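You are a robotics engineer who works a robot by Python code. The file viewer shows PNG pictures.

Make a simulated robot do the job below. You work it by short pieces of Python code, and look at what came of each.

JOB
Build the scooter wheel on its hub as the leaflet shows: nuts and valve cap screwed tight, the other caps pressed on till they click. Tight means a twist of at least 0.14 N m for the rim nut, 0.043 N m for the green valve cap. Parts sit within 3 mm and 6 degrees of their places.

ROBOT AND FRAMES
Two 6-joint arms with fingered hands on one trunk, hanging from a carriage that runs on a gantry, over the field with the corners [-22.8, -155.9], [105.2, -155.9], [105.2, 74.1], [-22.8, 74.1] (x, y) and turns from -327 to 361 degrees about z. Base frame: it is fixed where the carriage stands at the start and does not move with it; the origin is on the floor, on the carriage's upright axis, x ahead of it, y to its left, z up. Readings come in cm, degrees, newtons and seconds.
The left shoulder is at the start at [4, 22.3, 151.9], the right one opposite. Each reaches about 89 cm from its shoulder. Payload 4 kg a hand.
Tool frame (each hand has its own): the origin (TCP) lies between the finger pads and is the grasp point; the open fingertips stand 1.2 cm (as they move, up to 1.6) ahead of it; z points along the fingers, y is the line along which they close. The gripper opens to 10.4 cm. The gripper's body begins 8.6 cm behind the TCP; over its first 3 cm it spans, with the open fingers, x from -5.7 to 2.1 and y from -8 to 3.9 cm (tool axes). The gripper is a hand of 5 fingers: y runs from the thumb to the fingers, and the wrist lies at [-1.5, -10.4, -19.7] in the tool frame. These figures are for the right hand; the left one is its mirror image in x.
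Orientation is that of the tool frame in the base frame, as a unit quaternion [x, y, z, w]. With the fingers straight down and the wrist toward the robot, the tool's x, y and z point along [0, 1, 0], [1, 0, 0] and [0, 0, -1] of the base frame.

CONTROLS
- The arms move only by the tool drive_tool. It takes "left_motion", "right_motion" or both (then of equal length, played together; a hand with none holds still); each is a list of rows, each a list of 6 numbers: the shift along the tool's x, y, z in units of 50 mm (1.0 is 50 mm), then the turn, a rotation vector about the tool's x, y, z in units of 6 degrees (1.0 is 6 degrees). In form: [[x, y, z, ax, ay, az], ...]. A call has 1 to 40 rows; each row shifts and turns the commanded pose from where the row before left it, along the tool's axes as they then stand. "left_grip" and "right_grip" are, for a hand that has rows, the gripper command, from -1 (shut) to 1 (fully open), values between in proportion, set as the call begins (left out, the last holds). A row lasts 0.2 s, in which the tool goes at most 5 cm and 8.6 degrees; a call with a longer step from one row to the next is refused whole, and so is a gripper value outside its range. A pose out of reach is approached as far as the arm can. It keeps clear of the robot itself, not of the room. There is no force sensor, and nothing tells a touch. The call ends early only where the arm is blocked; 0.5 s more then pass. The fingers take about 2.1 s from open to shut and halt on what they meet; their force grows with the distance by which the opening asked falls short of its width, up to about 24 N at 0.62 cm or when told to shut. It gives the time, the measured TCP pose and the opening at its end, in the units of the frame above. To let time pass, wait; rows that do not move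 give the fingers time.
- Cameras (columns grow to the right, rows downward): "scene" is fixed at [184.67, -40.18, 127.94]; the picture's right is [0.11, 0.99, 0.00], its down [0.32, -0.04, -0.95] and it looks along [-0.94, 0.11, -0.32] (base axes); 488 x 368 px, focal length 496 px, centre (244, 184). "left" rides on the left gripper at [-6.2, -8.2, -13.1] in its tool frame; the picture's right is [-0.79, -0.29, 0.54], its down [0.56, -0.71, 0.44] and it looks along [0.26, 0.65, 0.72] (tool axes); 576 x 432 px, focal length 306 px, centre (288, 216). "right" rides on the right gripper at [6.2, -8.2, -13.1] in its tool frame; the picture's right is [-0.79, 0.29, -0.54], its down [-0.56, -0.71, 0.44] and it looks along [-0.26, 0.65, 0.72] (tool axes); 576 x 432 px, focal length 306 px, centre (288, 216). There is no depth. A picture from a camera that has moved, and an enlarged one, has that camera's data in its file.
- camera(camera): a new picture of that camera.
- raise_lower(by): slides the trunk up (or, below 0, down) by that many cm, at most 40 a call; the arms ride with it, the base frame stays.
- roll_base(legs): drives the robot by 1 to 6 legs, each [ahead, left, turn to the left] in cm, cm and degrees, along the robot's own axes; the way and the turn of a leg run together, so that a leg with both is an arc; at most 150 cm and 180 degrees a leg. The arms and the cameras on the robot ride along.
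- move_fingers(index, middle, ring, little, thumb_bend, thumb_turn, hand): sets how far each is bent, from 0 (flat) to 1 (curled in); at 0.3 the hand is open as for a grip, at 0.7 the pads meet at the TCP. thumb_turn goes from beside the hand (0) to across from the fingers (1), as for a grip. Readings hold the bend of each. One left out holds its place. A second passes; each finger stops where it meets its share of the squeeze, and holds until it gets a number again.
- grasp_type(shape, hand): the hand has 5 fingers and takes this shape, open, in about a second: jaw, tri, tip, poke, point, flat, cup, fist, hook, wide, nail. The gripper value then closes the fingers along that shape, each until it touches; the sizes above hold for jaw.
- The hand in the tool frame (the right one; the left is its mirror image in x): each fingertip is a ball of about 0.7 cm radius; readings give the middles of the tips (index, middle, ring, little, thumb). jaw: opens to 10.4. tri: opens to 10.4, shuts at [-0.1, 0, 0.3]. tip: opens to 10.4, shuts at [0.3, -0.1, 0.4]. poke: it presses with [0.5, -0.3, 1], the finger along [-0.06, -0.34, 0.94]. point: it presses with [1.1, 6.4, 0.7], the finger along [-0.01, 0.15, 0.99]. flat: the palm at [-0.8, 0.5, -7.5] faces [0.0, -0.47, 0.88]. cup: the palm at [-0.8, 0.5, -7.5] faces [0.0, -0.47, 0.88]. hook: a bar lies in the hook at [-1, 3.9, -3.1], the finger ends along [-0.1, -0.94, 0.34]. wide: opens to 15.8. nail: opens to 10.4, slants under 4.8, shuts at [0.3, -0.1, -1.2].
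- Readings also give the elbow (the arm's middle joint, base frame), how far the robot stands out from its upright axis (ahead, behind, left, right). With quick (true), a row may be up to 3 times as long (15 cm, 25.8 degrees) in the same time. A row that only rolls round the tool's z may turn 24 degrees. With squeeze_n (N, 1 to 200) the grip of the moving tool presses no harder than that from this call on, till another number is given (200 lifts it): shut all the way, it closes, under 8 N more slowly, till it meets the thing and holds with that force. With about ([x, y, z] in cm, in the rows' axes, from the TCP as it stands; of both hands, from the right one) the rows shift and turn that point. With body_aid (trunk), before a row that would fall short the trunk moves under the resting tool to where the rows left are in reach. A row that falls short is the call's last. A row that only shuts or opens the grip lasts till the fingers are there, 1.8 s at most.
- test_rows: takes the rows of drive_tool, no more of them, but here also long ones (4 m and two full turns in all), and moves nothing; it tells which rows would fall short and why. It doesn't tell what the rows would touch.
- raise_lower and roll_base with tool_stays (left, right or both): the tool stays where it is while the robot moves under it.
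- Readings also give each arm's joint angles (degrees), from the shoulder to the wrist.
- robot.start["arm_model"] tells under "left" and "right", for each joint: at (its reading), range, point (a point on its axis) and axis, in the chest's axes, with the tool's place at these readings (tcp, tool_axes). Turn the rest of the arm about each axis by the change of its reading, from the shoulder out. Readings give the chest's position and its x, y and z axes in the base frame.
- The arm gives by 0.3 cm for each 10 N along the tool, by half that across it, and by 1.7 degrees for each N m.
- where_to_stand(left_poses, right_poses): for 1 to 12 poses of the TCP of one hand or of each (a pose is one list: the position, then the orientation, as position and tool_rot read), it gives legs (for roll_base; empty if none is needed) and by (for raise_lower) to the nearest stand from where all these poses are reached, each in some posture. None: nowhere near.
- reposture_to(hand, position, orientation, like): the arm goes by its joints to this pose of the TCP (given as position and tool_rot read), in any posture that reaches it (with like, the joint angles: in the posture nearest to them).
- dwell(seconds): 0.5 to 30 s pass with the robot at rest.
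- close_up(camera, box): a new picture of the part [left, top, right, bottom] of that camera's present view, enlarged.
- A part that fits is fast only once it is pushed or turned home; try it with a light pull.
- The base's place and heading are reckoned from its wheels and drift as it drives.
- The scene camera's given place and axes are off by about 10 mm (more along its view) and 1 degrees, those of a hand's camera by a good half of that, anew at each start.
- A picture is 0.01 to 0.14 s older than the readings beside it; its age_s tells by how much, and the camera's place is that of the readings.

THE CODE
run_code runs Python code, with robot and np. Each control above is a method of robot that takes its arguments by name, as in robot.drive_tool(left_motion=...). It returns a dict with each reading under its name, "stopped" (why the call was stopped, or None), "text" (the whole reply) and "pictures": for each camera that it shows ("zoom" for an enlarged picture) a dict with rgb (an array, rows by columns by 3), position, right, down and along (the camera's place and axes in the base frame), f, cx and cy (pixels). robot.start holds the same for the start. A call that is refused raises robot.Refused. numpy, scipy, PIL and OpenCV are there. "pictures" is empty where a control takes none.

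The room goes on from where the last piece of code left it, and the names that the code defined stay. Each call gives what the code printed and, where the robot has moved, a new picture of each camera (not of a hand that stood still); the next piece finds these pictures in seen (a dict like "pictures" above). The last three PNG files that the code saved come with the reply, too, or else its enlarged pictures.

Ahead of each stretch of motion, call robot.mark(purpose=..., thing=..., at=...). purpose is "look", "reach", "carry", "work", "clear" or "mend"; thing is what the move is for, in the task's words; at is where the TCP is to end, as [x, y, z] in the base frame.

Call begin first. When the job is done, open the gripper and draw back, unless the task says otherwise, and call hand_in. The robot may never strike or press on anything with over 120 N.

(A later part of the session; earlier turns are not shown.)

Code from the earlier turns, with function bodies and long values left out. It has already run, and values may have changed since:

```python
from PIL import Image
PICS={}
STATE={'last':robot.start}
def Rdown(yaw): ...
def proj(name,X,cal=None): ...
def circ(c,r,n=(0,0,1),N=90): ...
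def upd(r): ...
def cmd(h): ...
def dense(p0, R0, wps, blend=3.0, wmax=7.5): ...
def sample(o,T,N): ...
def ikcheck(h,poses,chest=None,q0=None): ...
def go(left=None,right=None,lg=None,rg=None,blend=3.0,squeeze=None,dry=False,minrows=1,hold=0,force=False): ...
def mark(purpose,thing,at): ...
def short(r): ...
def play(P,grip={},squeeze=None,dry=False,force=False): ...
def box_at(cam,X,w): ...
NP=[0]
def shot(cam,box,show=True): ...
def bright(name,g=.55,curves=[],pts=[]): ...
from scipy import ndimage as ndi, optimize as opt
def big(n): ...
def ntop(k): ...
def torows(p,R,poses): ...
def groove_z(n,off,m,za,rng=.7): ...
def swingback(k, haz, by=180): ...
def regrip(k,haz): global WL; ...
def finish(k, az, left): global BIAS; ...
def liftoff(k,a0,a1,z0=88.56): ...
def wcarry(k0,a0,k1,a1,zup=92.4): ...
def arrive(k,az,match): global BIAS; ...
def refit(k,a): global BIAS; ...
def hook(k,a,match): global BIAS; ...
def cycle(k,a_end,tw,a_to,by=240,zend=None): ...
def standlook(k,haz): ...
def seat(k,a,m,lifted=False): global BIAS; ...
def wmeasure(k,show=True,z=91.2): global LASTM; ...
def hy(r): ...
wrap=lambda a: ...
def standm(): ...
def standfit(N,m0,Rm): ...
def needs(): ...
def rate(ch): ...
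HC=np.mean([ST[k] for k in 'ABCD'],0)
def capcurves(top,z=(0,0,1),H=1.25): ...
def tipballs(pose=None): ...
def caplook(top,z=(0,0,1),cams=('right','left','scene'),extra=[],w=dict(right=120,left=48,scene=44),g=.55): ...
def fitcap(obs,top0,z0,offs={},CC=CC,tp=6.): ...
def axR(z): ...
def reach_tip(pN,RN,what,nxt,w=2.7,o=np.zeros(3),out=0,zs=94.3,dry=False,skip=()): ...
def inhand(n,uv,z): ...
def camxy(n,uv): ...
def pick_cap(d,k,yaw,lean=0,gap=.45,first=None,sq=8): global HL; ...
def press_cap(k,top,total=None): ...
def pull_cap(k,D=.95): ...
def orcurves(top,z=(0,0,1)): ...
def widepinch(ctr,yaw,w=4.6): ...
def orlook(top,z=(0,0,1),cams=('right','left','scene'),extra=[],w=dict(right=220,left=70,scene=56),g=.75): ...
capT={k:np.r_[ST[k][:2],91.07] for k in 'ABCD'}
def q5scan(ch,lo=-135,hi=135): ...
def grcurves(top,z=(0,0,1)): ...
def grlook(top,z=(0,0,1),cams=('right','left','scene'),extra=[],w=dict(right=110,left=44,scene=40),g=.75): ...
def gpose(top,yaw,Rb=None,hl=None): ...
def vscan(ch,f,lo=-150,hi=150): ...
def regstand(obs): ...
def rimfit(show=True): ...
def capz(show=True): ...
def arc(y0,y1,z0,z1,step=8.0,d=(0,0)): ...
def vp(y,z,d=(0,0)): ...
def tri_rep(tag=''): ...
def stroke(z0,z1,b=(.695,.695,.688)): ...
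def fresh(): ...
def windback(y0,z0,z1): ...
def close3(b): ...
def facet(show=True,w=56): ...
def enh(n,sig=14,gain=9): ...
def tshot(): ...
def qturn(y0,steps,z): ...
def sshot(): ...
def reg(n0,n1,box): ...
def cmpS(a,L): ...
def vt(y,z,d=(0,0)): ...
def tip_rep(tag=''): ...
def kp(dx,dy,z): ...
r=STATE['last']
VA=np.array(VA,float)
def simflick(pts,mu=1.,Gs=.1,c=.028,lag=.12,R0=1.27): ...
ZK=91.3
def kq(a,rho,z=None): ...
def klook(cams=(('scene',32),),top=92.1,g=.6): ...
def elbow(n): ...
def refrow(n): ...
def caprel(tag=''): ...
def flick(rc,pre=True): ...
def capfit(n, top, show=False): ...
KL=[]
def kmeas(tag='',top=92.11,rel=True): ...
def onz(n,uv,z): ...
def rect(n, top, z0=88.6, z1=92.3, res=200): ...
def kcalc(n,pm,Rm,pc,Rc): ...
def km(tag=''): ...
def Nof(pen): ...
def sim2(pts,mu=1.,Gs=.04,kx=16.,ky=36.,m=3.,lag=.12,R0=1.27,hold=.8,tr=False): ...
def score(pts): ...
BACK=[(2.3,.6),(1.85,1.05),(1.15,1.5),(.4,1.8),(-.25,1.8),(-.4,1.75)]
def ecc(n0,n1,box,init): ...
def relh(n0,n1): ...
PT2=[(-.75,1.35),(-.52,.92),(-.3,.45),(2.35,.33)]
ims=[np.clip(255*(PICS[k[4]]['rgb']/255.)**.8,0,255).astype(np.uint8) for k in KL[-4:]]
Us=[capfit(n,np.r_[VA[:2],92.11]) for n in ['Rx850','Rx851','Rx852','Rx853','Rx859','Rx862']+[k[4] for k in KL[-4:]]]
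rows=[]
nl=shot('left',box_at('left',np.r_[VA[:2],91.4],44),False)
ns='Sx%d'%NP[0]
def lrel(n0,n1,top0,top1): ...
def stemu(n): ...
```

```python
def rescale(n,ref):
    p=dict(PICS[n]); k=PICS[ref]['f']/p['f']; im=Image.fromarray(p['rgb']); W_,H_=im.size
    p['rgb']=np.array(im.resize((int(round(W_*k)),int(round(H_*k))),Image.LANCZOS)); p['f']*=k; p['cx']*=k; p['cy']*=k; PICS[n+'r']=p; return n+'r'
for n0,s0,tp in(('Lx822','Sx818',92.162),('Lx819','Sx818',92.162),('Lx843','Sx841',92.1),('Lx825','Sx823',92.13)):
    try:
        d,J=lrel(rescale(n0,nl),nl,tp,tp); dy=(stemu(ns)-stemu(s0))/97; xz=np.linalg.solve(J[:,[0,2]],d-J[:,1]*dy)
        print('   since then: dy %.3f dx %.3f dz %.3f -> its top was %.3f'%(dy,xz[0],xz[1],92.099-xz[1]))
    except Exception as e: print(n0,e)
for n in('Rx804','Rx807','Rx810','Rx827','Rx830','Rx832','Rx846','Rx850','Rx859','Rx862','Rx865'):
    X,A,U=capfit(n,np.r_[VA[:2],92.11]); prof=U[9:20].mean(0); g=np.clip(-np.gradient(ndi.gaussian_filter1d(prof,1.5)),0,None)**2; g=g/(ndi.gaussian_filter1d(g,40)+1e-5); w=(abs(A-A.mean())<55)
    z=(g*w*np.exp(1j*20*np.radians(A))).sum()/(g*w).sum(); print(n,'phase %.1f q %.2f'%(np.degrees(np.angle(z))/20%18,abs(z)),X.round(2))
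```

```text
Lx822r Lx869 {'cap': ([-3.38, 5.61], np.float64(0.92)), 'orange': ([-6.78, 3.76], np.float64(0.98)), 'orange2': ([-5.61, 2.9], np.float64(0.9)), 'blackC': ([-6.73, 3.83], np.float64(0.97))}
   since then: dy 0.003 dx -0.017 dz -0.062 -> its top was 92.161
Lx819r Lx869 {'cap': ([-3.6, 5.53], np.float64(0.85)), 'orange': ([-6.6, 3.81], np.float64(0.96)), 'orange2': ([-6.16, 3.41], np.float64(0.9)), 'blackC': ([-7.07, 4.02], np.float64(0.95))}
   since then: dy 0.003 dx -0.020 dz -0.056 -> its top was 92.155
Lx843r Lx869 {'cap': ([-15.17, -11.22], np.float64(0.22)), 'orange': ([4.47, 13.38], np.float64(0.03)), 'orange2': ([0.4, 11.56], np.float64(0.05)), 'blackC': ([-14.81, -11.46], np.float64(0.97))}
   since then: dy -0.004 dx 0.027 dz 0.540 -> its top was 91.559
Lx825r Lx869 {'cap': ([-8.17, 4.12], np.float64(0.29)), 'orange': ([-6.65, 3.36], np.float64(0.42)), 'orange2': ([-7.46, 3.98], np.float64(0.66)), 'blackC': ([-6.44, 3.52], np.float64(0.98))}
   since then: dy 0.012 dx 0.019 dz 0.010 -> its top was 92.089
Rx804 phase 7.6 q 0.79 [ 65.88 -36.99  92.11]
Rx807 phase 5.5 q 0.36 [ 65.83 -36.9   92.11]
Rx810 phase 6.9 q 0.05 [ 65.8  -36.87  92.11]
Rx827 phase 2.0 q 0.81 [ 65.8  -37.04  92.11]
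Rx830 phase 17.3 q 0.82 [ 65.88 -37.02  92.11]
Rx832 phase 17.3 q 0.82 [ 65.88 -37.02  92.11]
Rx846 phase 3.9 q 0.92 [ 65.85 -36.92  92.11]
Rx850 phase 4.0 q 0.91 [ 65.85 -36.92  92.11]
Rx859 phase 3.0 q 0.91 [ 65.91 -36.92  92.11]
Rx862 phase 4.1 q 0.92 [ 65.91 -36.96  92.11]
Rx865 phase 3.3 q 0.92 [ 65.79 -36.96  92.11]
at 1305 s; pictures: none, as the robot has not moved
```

```python
def simv(P,mu,Gs,kx=16.,ky=36.,m=3.,lag=.12,R0=1.27,dt=.001):
    P=np.concatenate([P,P[:,-1:],P[:,-1:]],1); nT=int(.2*(P.shape[1]-1)/dt); K=np.array([kx,ky]); M=m/100; B=1.4*np.sqrt(K*M)
    x1=P[:,0].copy(); x2=x1.copy(); x=x1.copy(); v=np.zeros_like(x); T=[];NN=[];LG_=[];XX=[]
    for k in range(nT):
        s=k*dt/.2; i=int(s); c=P[:,i]+(P[:,i+1]-P[:,i])*(s-i); x1+=(c-x1)*dt/(lag/2); vc=(x1-x2)/(lag/2); x2+=vc*dt
        r=np.linalg.norm(x,axis=1); n=x/r[:,None]; tt=np.c_[n[:,1],-n[:,0]]; pen=np.maximum(0,R0-r); Nn=Nof(pen)
        f=np.clip(Gs*Nn/np.maximum(pen,1e-3)*(v*tt).sum(1),-mu*Nn,mu*Nn)
        F=K*(x2-x)+B*(vc-v)+n*(Nn-.5*(v*n).sum(1)*(pen>0))[:,None]-tt*f[:,None]; v=v+F/M*dt; x=x+v*dt
        T.append(f*(.6-pen/2)/100); NN.append(Nn); LG_.append(np.linalg.norm(x2-x,axis=1)); XX.append(x)
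    return np.array(T),np.array(NN),np.array(LG_),np.array(XX)
SC=[(.7,.04,16,36,.12),(1,.02,16,36,.12),(1,.05,22,40,.2),(1,.15,16,36,.16)]
def cost(P,v=False):
    c=0; 
    for mu,Gs,kx,ky,lg in SC:
        T,NN,L_,X=simv(P,mu,Gs,kx,ky,lag=lg); dur=(1/(1+np.exp(-(T-.052)/.003))).sum(0)*.001
        pen=np.maximum(0,NN.max(0)-33)*.02+np.maximum(0,L_.max(0)-1.8)*.5+np.maximum(0,-T.min(0)-.004)*20+np.maximum(0,X[:,:,1].max(0)-1.8)+np.maximum(0,-.55-X[:,:,1].min(0))+np.maximum(0,X[:,:,0].max(0)-2.55)
        c=c-np.minimum(dur,.42)+pen
        if v: print((mu,Gs,kx,lg),'T max %.3f min %.3f  over .05 for %.2f s  N %.0f lag %.1f'%(T.max(),T.min(),(T>.05).sum()*.001,NN.max(),L_.max()),'x',X[:,0,0].min().round(1),X[:,0,0].max().round(1),'y',X[:,0,1].min().round(1),X[:,0,1].max().round(1))
    return c
rng=np.random.default_rng(0); mu_=np.array([(-.85,-.3),(-.1,-.2),(.2,.8),(1.2,.4),(1.9,-.2)]); sg=np.full_like(mu_,.3)
def full(Q): return np.concatenate([np.broadcast_to([(-1.6,-.3)],(len(Q),1,2)),Q,np.broadcast_to([(2.3,.0)],(len(Q),1,2))],1)
for it in range(22):
    Q=mu_+sg*rng.standard_normal((400,*mu_.shape)); Q[0]=mu_; c=cost(full(Q)); e=Q[np.argsort(c)[:30]]; mu_=e.mean(0); sg=.6*sg+.4*(e.std(0)+.02)
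print(mu_.round(2),c.min()); cost(full(mu_[None]),True); OPT=full(mu_[None])[0]
```

```text
[[-1.33 -0.58]
 [ 1.21  0.92]
 [ 0.14  1.2 ]
 [ 1.   -0.39]
 [ 1.57  1.59]] -1.3030117708581792
(0.7, 0.04, 16, 0.12) T max 0.090 min 0.000  over .05 for 0.28 s  N 30 lag 1.7 x -1.6 2.3 y -0.5 1.2
(1, 0.02, 16, 0.12) T max 0.065 min 0.000  over .05 for 0.22 s  N 28 lag 1.5 x -1.6 2.3 y -0.5 1.2
(1, 0.05, 22, 0.2) T max 0.101 min 0.000  over .05 for 0.55 s  N 33 lag 1.4 x -1.6 2.3 y -0.4 1.1
(1, 0.15, 16, 0.16) T max 0.131 min 0.000  over .05 for 0.49 s  N 33 lag 1.7 x -1.6 2.3 y -0.4 1.2
at 1305 s; pictures: none, as the robot has not moved
```

```python
def cost2(P):
    d=np.diff(P,axis=1); return cost(P)+.06*(np.diff(d,axis=1)**2).sum((1,2))+np.maximum(0,-d[:,:,0]).sum(1)
mu_=np.array([(-.9,-.35),(-.05,.1),(.6,.6),(1.2,.25),(1.8,0)]); sg=np.full_like(mu_,.25)
for it in range(20):
    Q=mu_+sg*rng.standard_normal((400,*mu_.shape)); Q[0]=mu_; c=cost2(full(Q)); e=Q[np.argsort(c)[:30]]; mu_=e.mean(0); sg=.6*sg+.4*(e.std(0)+.015)
print(mu_.round(2),c.min()); cost(full(mu_[None]),True); OPT=full(mu_[None])[0]
```

```text
[[-0.34  0.03]
 [ 0.52  0.72]
 [ 0.84  0.75]
 [ 1.04  0.92]
 [ 1.6   0.67]] -1.037942804124716
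(0.7, 0.04, 16, 0.12) T max 0.060 min 0.000  over .05 for 0.33 s  N 20 lag 1.4 x -1.6 2.3 y -0.3 1.1
(1, 0.02, 16, 0.12) T max 0.042 min 0.000  over .05 for 0.00 s  N 19 lag 1.2 x -1.6 2.3 y -0.3 1.1
(1, 0.05, 22, 0.2) T max 0.087 min 0.000  over .05 for 0.45 s  N 25 lag 1.3 x -1.6 2.3 y -0.3 1.1
(1, 0.15, 16, 0.16) T max 0.106 min 0.000  over .05 for 0.75 s  N 23 lag 1.8 x -1.6 2.3 y -0.3 1.1
at 1305 s; pictures: none, as the robot has not moved
```

```python
PT3=np.array([(-1.6,-.3),(-.3,-.02),(.58,.6),(1.05,.62),(1.45,.45),(2.3,.15)])
cost(PT3[None],True)
mark('work','green valve cap',kp(2.35,.2,92.6)[0])
P=[kp(-1.55,.9,94.5),kp(-1.6,.3,93.2),kp(-1.62,-.15,92.0),kp(-1.62,-.28,91.4)]+[kp(x+.08,y,ZK) for x,y in PT3]+[kp(2.4,.2,91.4),kp(2.35,.25,92.0),kp(2.3,.3,92.6)]
play({'right':P})
n=shot('right',box_at('right',np.r_[VA[:2],91.6],64),False); X,A,U=capfit(n,np.r_[VA[:2],92.11],True)
prof=U[9:20].mean(0); g=np.clip(-np.gradient(ndi.gaussian_filter1d(prof,1.5)),0,None)**2; g=g/(ndi.gaussian_filter1d(g,40)+1e-5); w=(abs(A-A.mean())<55)
z=(g*w*np.exp(1j*20*np.radians(A))).sum()/(g*w).sum(); print(n,'phase %.1f q %.2f'%(np.degrees(np.angle(z))/20%18,abs(z)),X.round(2))
t=capz(); print(refrow('Sx%d'%NP[0]))
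```

```text
(0.7, 0.04, 16, 0.12) T max 0.078 min 0.000  over .05 for 0.46 s  N 24 lag 1.6 x -1.6 2.3 y -0.3 1.0
(1, 0.02, 16, 0.12) T max 0.058 min 0.000  over .05 for 0.12 s  N 22 lag 1.4 x -1.6 2.3 y -0.3 1.1
(1, 0.05, 22, 0.2) T max 0.124 min 0.000  over .05 for 0.50 s  N 31 lag 1.6 x -1.6 2.3 y -0.3 1.0
(1, 0.15, 16, 0.16) T max 0.091 min 0.000  over .05 for 1.00 s  N 47 lag 3.0 x -1.6 -0.6 y -0.3 0.7
Rx871 phase 2.8 q 0.95 [ 65.97 -36.92  92.11]
Sx872 edge row 463.9 cap bottom 90.717 top 92.097
(np.float64(535.95), np.float64(634.21), np.float64(600.93))
at 1308 s; pictures: scene, right, Rx871.png, Sx872.png
```

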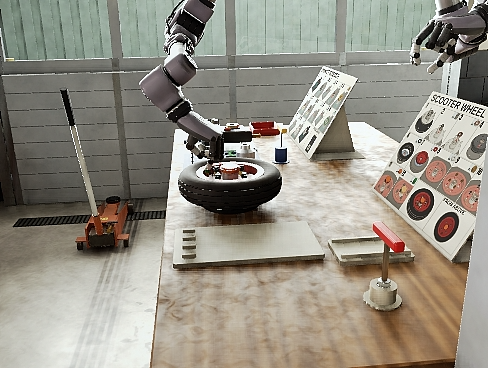

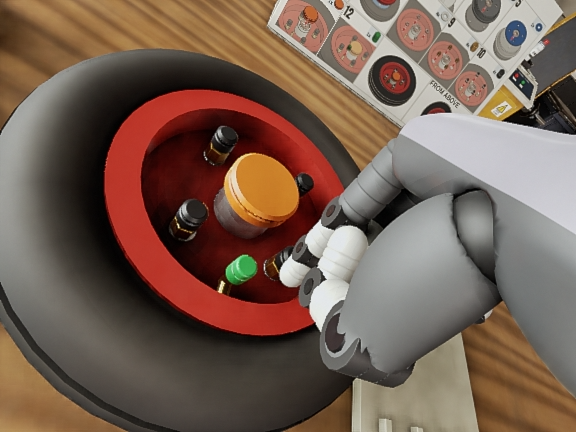

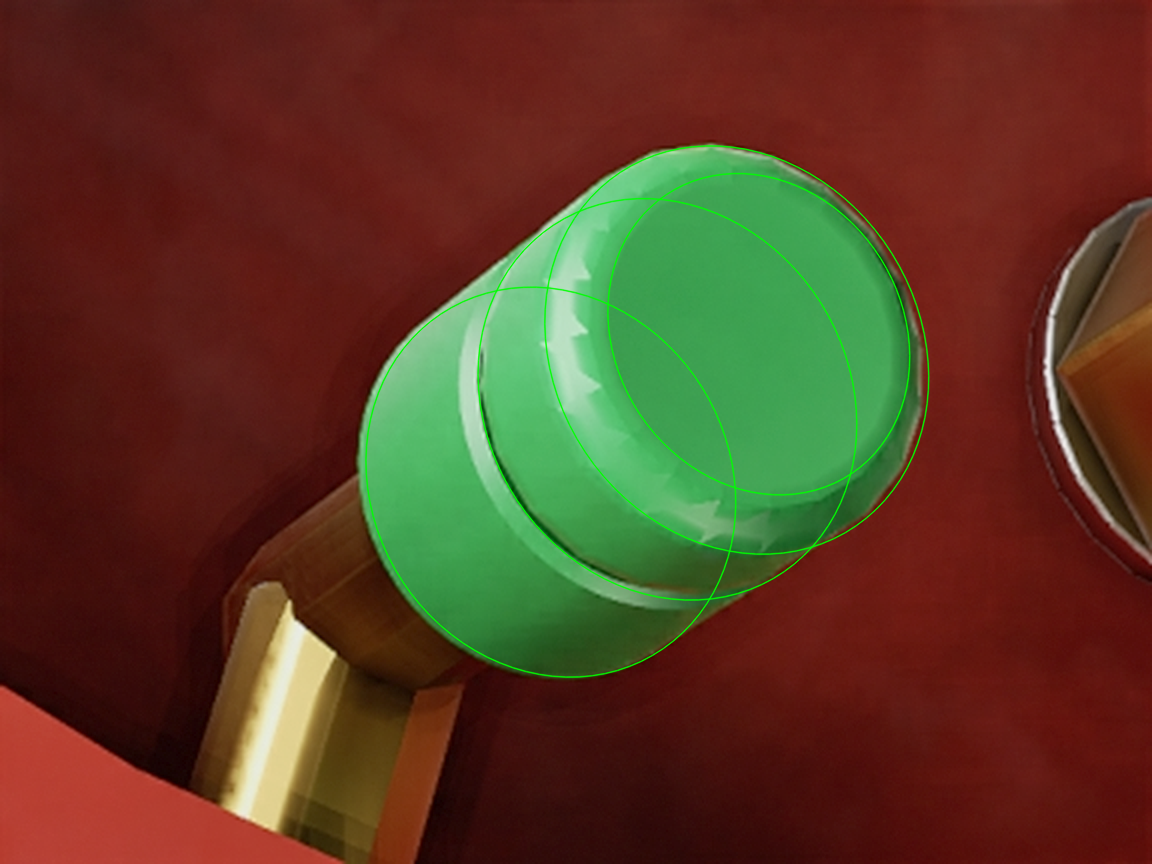

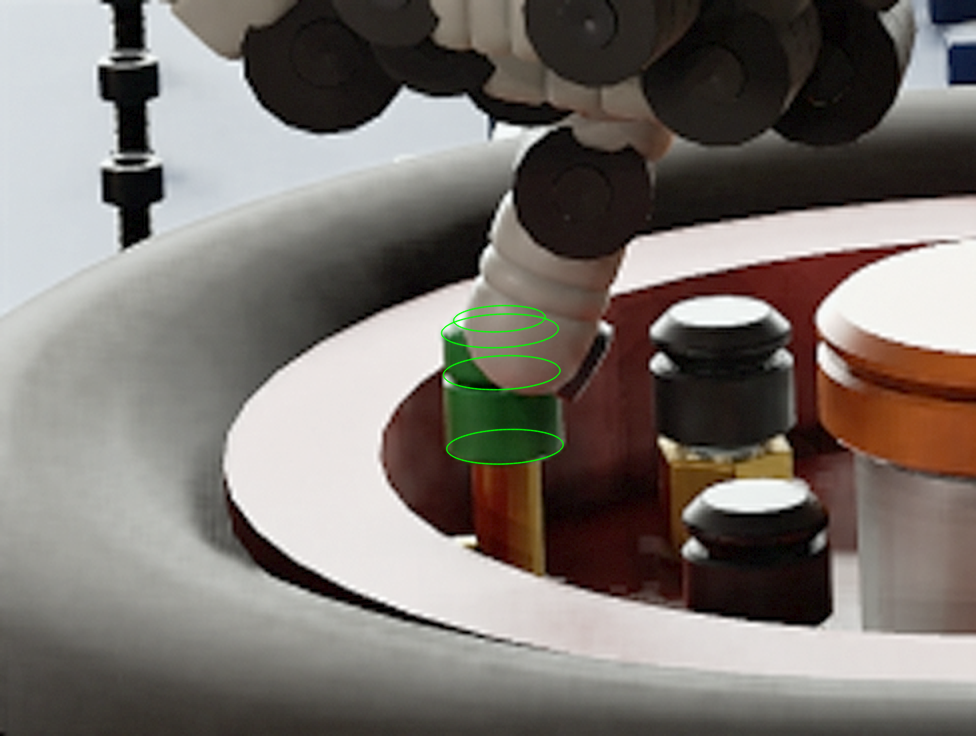

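```python
pc,Rc=cmd('right'); pE=np.array([60.,-42.,110.]); RE=Rdown(50)
mark('clear','green valve cap',pE)
W=[(pc+[0,0,4],Rc),(pE,RE)]
go(right=W,dry=True)
go(right=W,left=[cmd('left')],lg=1,squeeze=200)
upd(robot.grasp_type(shape='jaw',hand='right'))
r=STATE['last']; print(r['right_grip_width'],r['left_grip_width'],r['right_position'],r['left_position'])
t=capz(False); rimfit()
shot('right',box_at('right',np.r_[HC[:2],89.5],400))
```

```text
right 8 {'err': np.float64(11.8), 'jump': np.float64(68.1), 'margin': array([ 4., 39., 28.,  0., 40., 39.]), 'q': array([ -58.,  106.,  102.,  164.,  -23., -121.])}
TEST: ["row 5, 6, 7, 8 (row 5: the arm can't take that pose from this posture; short by 2.2 cm and 4.0 degrees; the last pose is in reach with the trunk moved by 10.0 cm; with body_aid the robot looks for a place from which the rows are in reach)"]
TEST: ["row 5, 6, 7, 8 (row 5: the arm can't take that pose from this posture; short by 2.2 cm and 4.0 degrees; the last pose is in reach with the trunk moved by 10.0 cm; with body_aid the robot looks for a place from which the rows are in reach)"]
Traceback (most recent call last):
  File "code495", line 5, in <module>
    go(right=W,left=[cmd('left')],lg=1,squeeze=200)
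    ~~^^^^^^^^^^^^^^^^^^^^^^^^^^^^^^^^^^^^^^^^^^^^^
  File "code16", line 97, in go
    return play(P,{'left':lg,'right':rg},squeeze,dry,force)
  File "code27", line 10, in play
    if not(dry or force): raise RuntimeError('would fall short')
                          ^^^^^^^^^^^^^^^^^^^^^^^^^^^^^^^^^^^^^^
RuntimeError: would fall short
at 1308 s; pictures: scene
```

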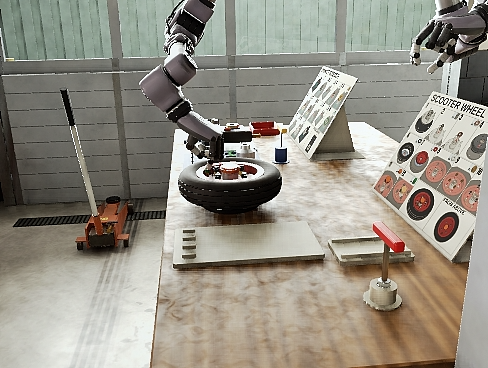

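```python
for pE,yd in(((66,-33,108),60),((66,-30,110),30),((68,-28,112),10),((64,-26,112),10),((70,-22,114),0)):
    print(pE,yd,end=' '); go(right=[(pc+[0,0,4],Rc),(np.array(pE,float),Rdown(yd))],dry=True)
```

```text
(66, -33, 108) 60 right 7 {'err': np.float64(4.15), 'jump': np.float64(30.0), 'margin': array([ 5., 49., 11., 83., 40., 85.]), 'q': array([-60.,  98., 133.,  72.,  -6., -27.])}
TEST: ["row 6, 7 (row 6: the arm can't take that pose from this posture; short by 1.0 cm and 2.0 degrees; another posture of the arm reaches the last pose; with body_aid the robot looks for a place from which the rows are in reach)"]
(66, -30, 110) 30 right 10 {'err': np.float64(0.14), 'jump': np.float64(23.8), 'margin': array([ 5., 61.,  6., 86., 40., 85.]), 'q': array([-60.,  71., 138.,   7., -30.,  37.])}
(68, -28, 112) 10 right 13 {'err': np.float64(2.61), 'jump': np.float64(14.1), 'margin': array([23., 48.,  0., 86., 40., 85.]), 'q': array([-38.,  25., 144.,  15., -69.,   9.])}
TEST: ['row 12, 13 (row 12: joint 3 at its end (1 is at the shoulder); short by 1.2 cm and 4.0 degrees; another posture of the arm reaches the last pose; with body_aid the robot looks for a place from which the rows are in reach)']
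(64, -26, 112) 10 right 13 {'err': np.float64(6.63), 'jump': np.float64(14.8), 'margin': array([17., 39.,  0., 86., 40., 85.]), 'q': array([-46.,  16., 144.,  10., -68.,   2.])}
TEST: ['row 11, 12, 13 (row 11: joint 3 at its end (1 is at the shoulder); short by 1.8 cm and 6.0 degrees; the last pose is in reach with the trunk moved by 5.0 cm; with body_aid the robot looks for a place from which the rows are in reach)']
(70, -22, 114) 0 right 14 {'err': np.float64(2.73), 'jump': np.float64(13.4), 'margin': array([31.,  1.,  0., 87., 28., 86.]), 'q': array([-23., -22., 144.,  -9., -87., -20.])}
TEST: ['row 11, 12, 13, 14 (row 11: joint 3 at its end (1 is at the shoulder); short by 1.1 cm and 4.0 degrees; the last pose is in reach with the trunk moved by 5.0 cm; with body_aid the robot looks for a place from which the rows are in reach)']
at 1308 s; pictures: scene
```

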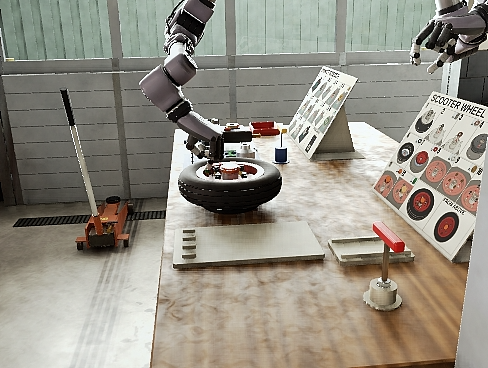

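```python
ok=None
for pE,yd in(((73,-31,110),30),((74,-33,109),40),((72,-34,107),45),((70,-36,104),60)):
    W=[(pc+[0,0,4],Rc),(np.array(pE,float),Rdown(yd))]; o,T=dense(*cmd('right'),W,3.); P=sample(o,T,int(np.ceil(T[-1]))); ik=ikcheck('right',P); print(pE,yd,ik)
    if ik['err']<.05 and min(ik['margin'])>8 and ik['jump']<20 and not short(robot.test_rows(right_motion=torows(*cmd('right'),P))): ok=W; break
if ok is None: raise RuntimeError('none')
mark('clear','green valve cap',ok[-1][0])
go(right=ok,left=[cmd('left')],lg=1,squeeze=200)
upd(robot.grasp_type(shape='jaw',hand='right'))
r=STATE['last']; print(r['right_grip_width'],r['left_grip_width'],r['right_position'],r['left_position'])
t=capz(False); rimfit()
shot('right',box_at('right',np.r_[HC[:2],89.5],360))
```

```text
(73, -31, 110) 30 {'err': 0, 'jump': np.float64(13.3), 'margin': array([34., 61.,  9., 86., 40., 85.]), 'q': array([-31.,  48., 135.,  40., -56.,  -1.])}
9.46 9.67 [72.81, -31.08, 109.97] [75.91, 12.31, 116.76]
Sx873 edge row 463.9 cap bottom 90.716 top 92.096
Lx874 Sx875 [{'A': [420.0, 609.0], 'B': [779.0, 392.0], 'C': [634.0, 254.0], 'D': [311.0, 456.0]}, {'A': [682.0, 394.0], 'B': [644.0, 294.0], 'C': [305.0, 310.0], 'D': [325.0, 412.0]}]
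at 1314 s; pictures: scene, right, left, Lx874.png, Sx875.png, Rx876.png
```

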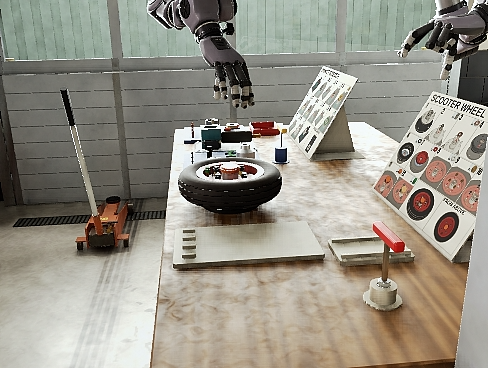

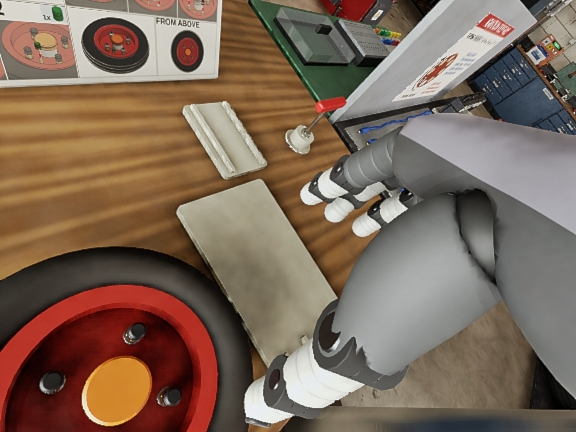

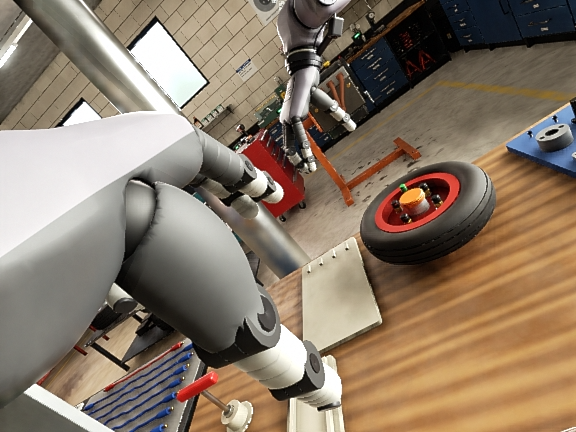

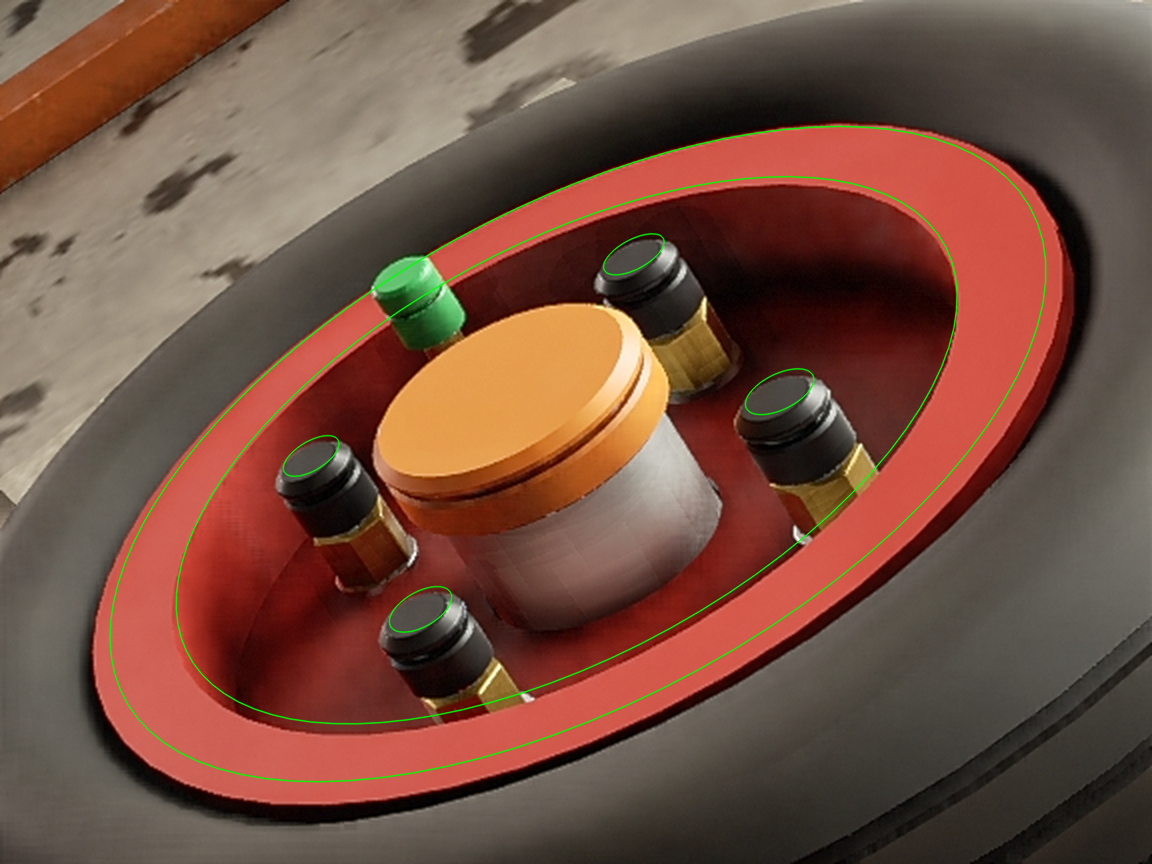

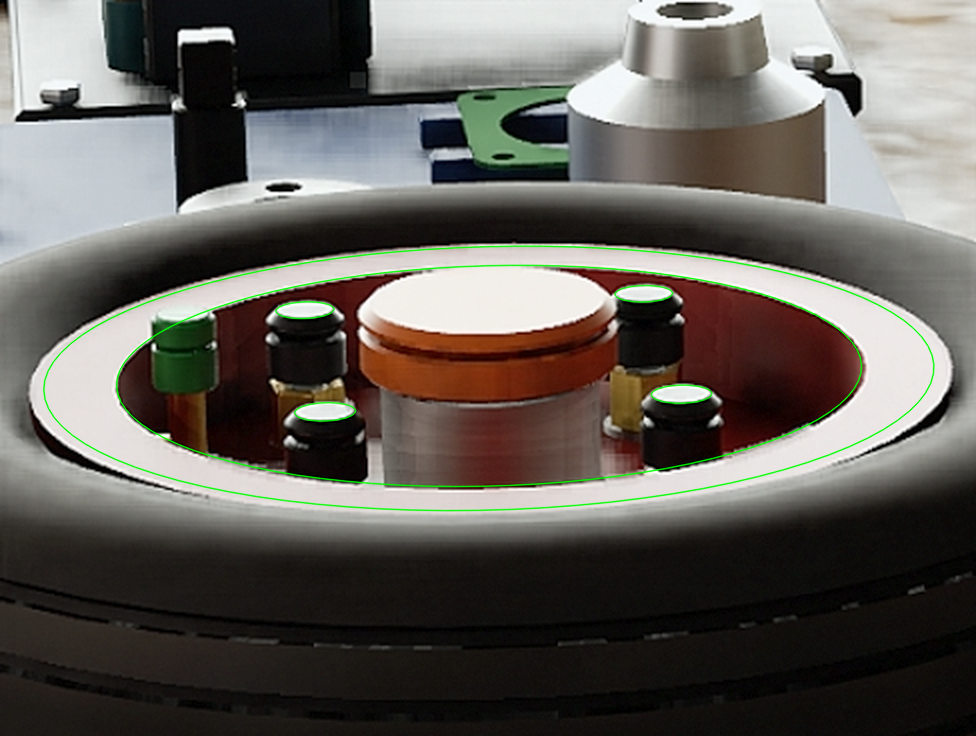

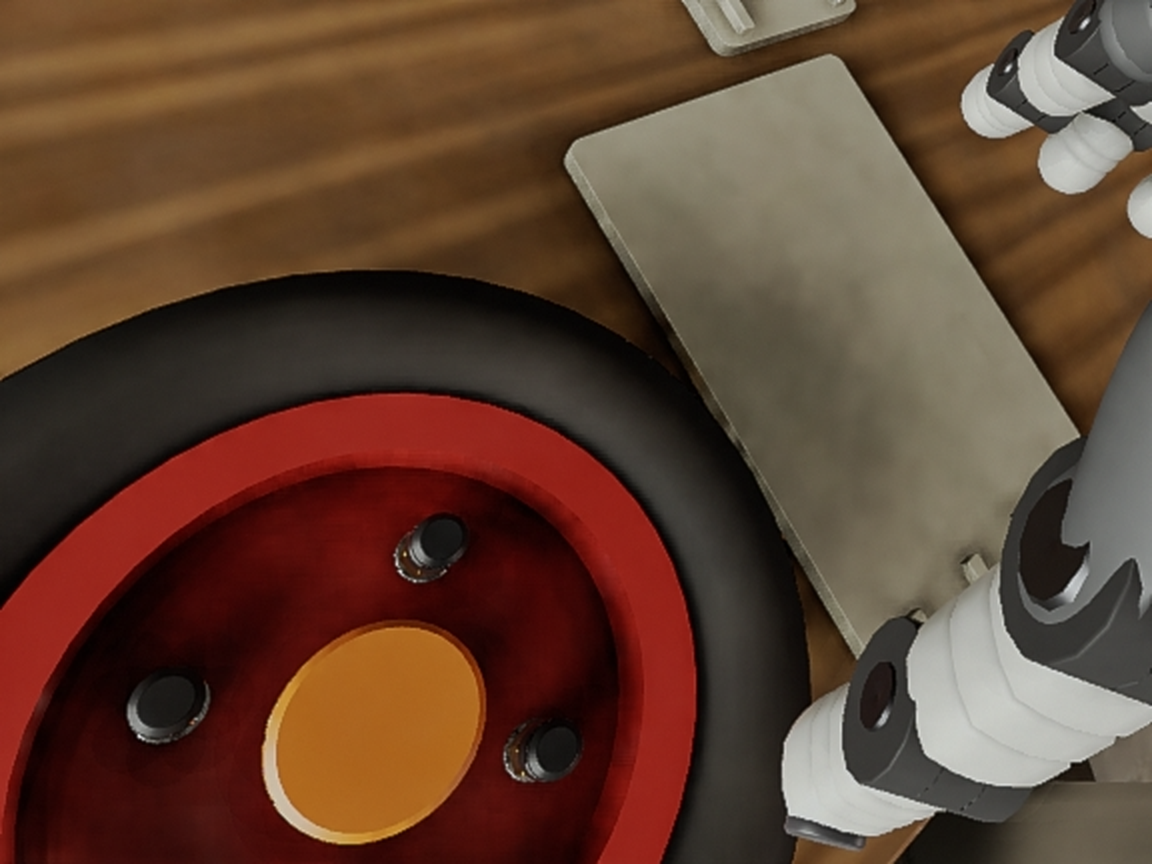

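```python
for nm,bx in dict(tread=(40,295,200,345),tread2=(300,300,460,340),top=(120,80,200,110),rimL=(22,170,70,220),capA=(315,185,370,235)).items():
    d,q=ecc('Sx722','Sx875',bx,np.zeros(2)); print(nm,(d*2/54).round(3),'cm',round(q,2))
def tyrecurves(c):
    return [circ(np.r_[c,z],r_,(0,0,1)) for r_,z in((13.2,88.0),)]
ns=shot('scene',box_at('scene',np.r_[HC[:2],88],130),False); nl=shot('left',box_at('left',np.r_[HC[:2],88],170),False)
for n in(ns,nl): bright(n,.7,tyrecurves(HC[:2])+[circ(np.r_[HC[:2],90.7],8.5,(0,0,1))])
im=big(ns).astype(float).mean(2); u=proj(ns,np.array([[HC[0],HC[1]-13.2,88.],[HC[0],HC[1]+13.2,88.],[HC[0],HC[1],88.]])); print(u.round(1))
for uu,vv in u[:2]:
    s=im[int(vv)-3:int(vv)+4,int(uu)-25:int(uu)+26].mean(0); g=np.abs(np.gradient(ndi.gaussian_filter1d(s,1.2))); print('edge offset px',g.argmax()-25+int(uu)+.5-uu)
print('px per cm',np.linalg.norm(u[1]-u[0])/26.4)
```

```text
tread [-0.02  0.01] cm 0.79
tread2 [-0.05  0.  ] cm 0.82
top [-0.22 -0.02] cm 0.32
rimL [-0.05  0.  ] cm 0.99
capA [-0. -0.] cm 0.99
[[ 99.8 390.2]
 [874.4 350.5]
 [491.  370.1]]
edge offset px -2.28978528335017
edge offset px 2.123882401885112
px per cm 29.37902882448859
at 1316 s; pictures: Sx877.png, Lx878.png
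```

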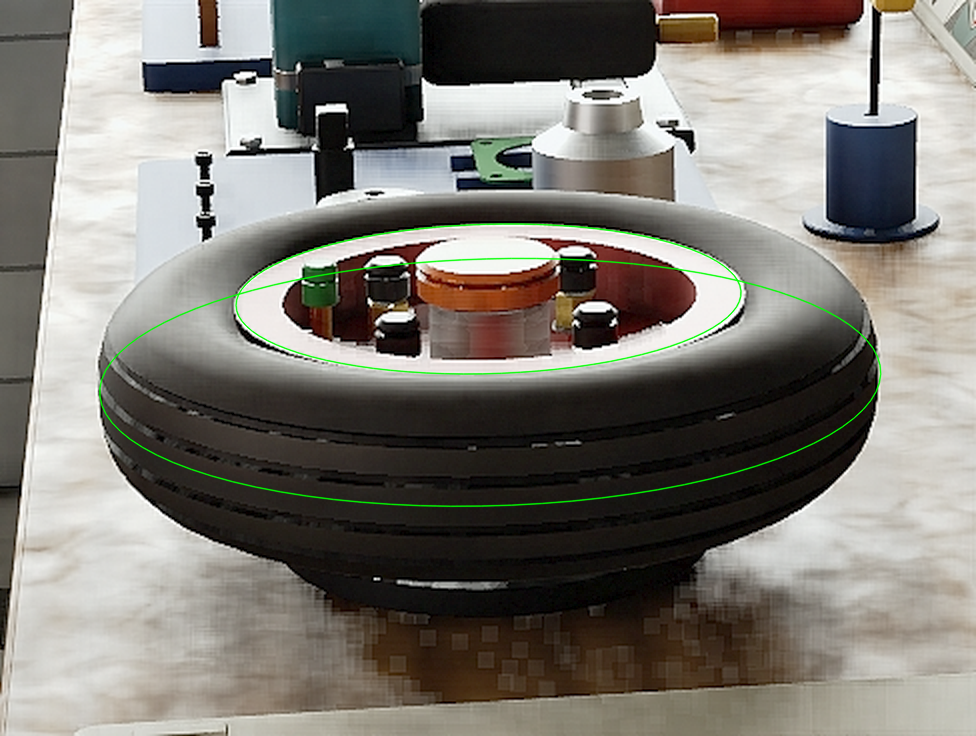

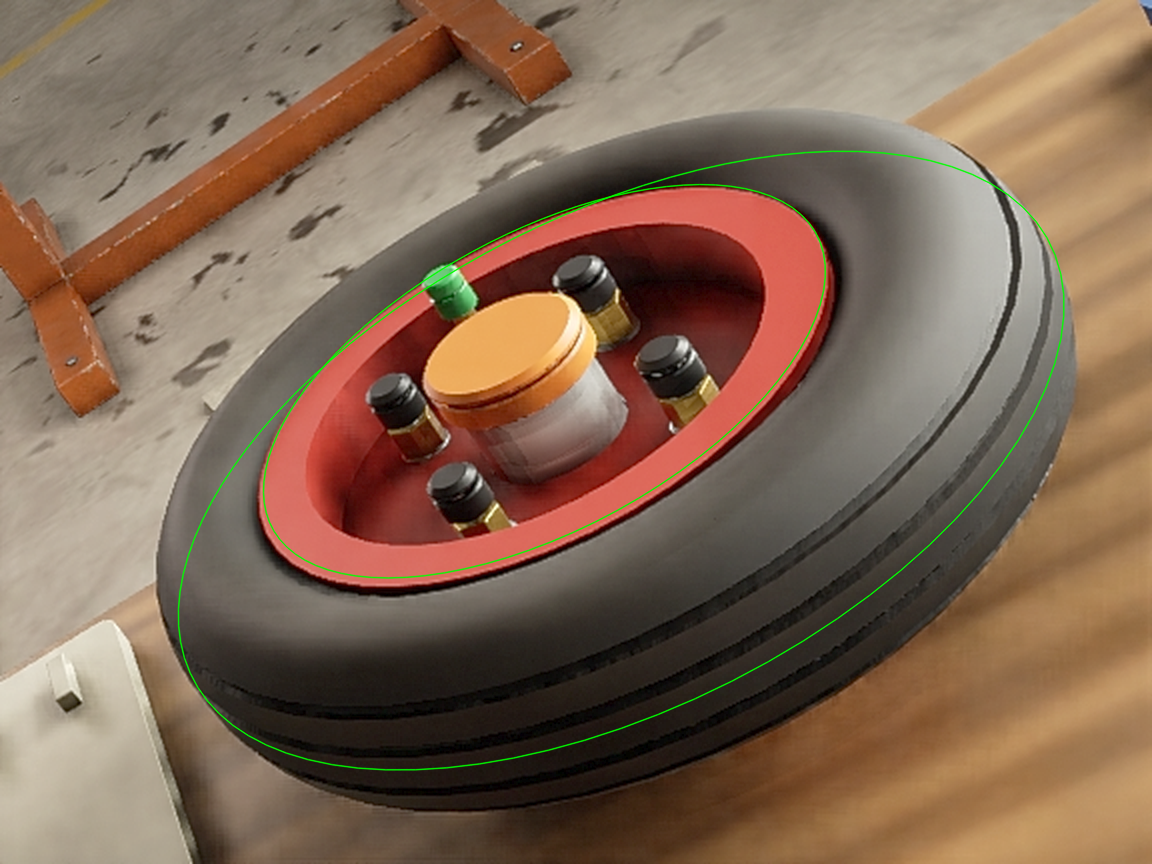

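Request:
hand_in()

```text
Handed in.
```

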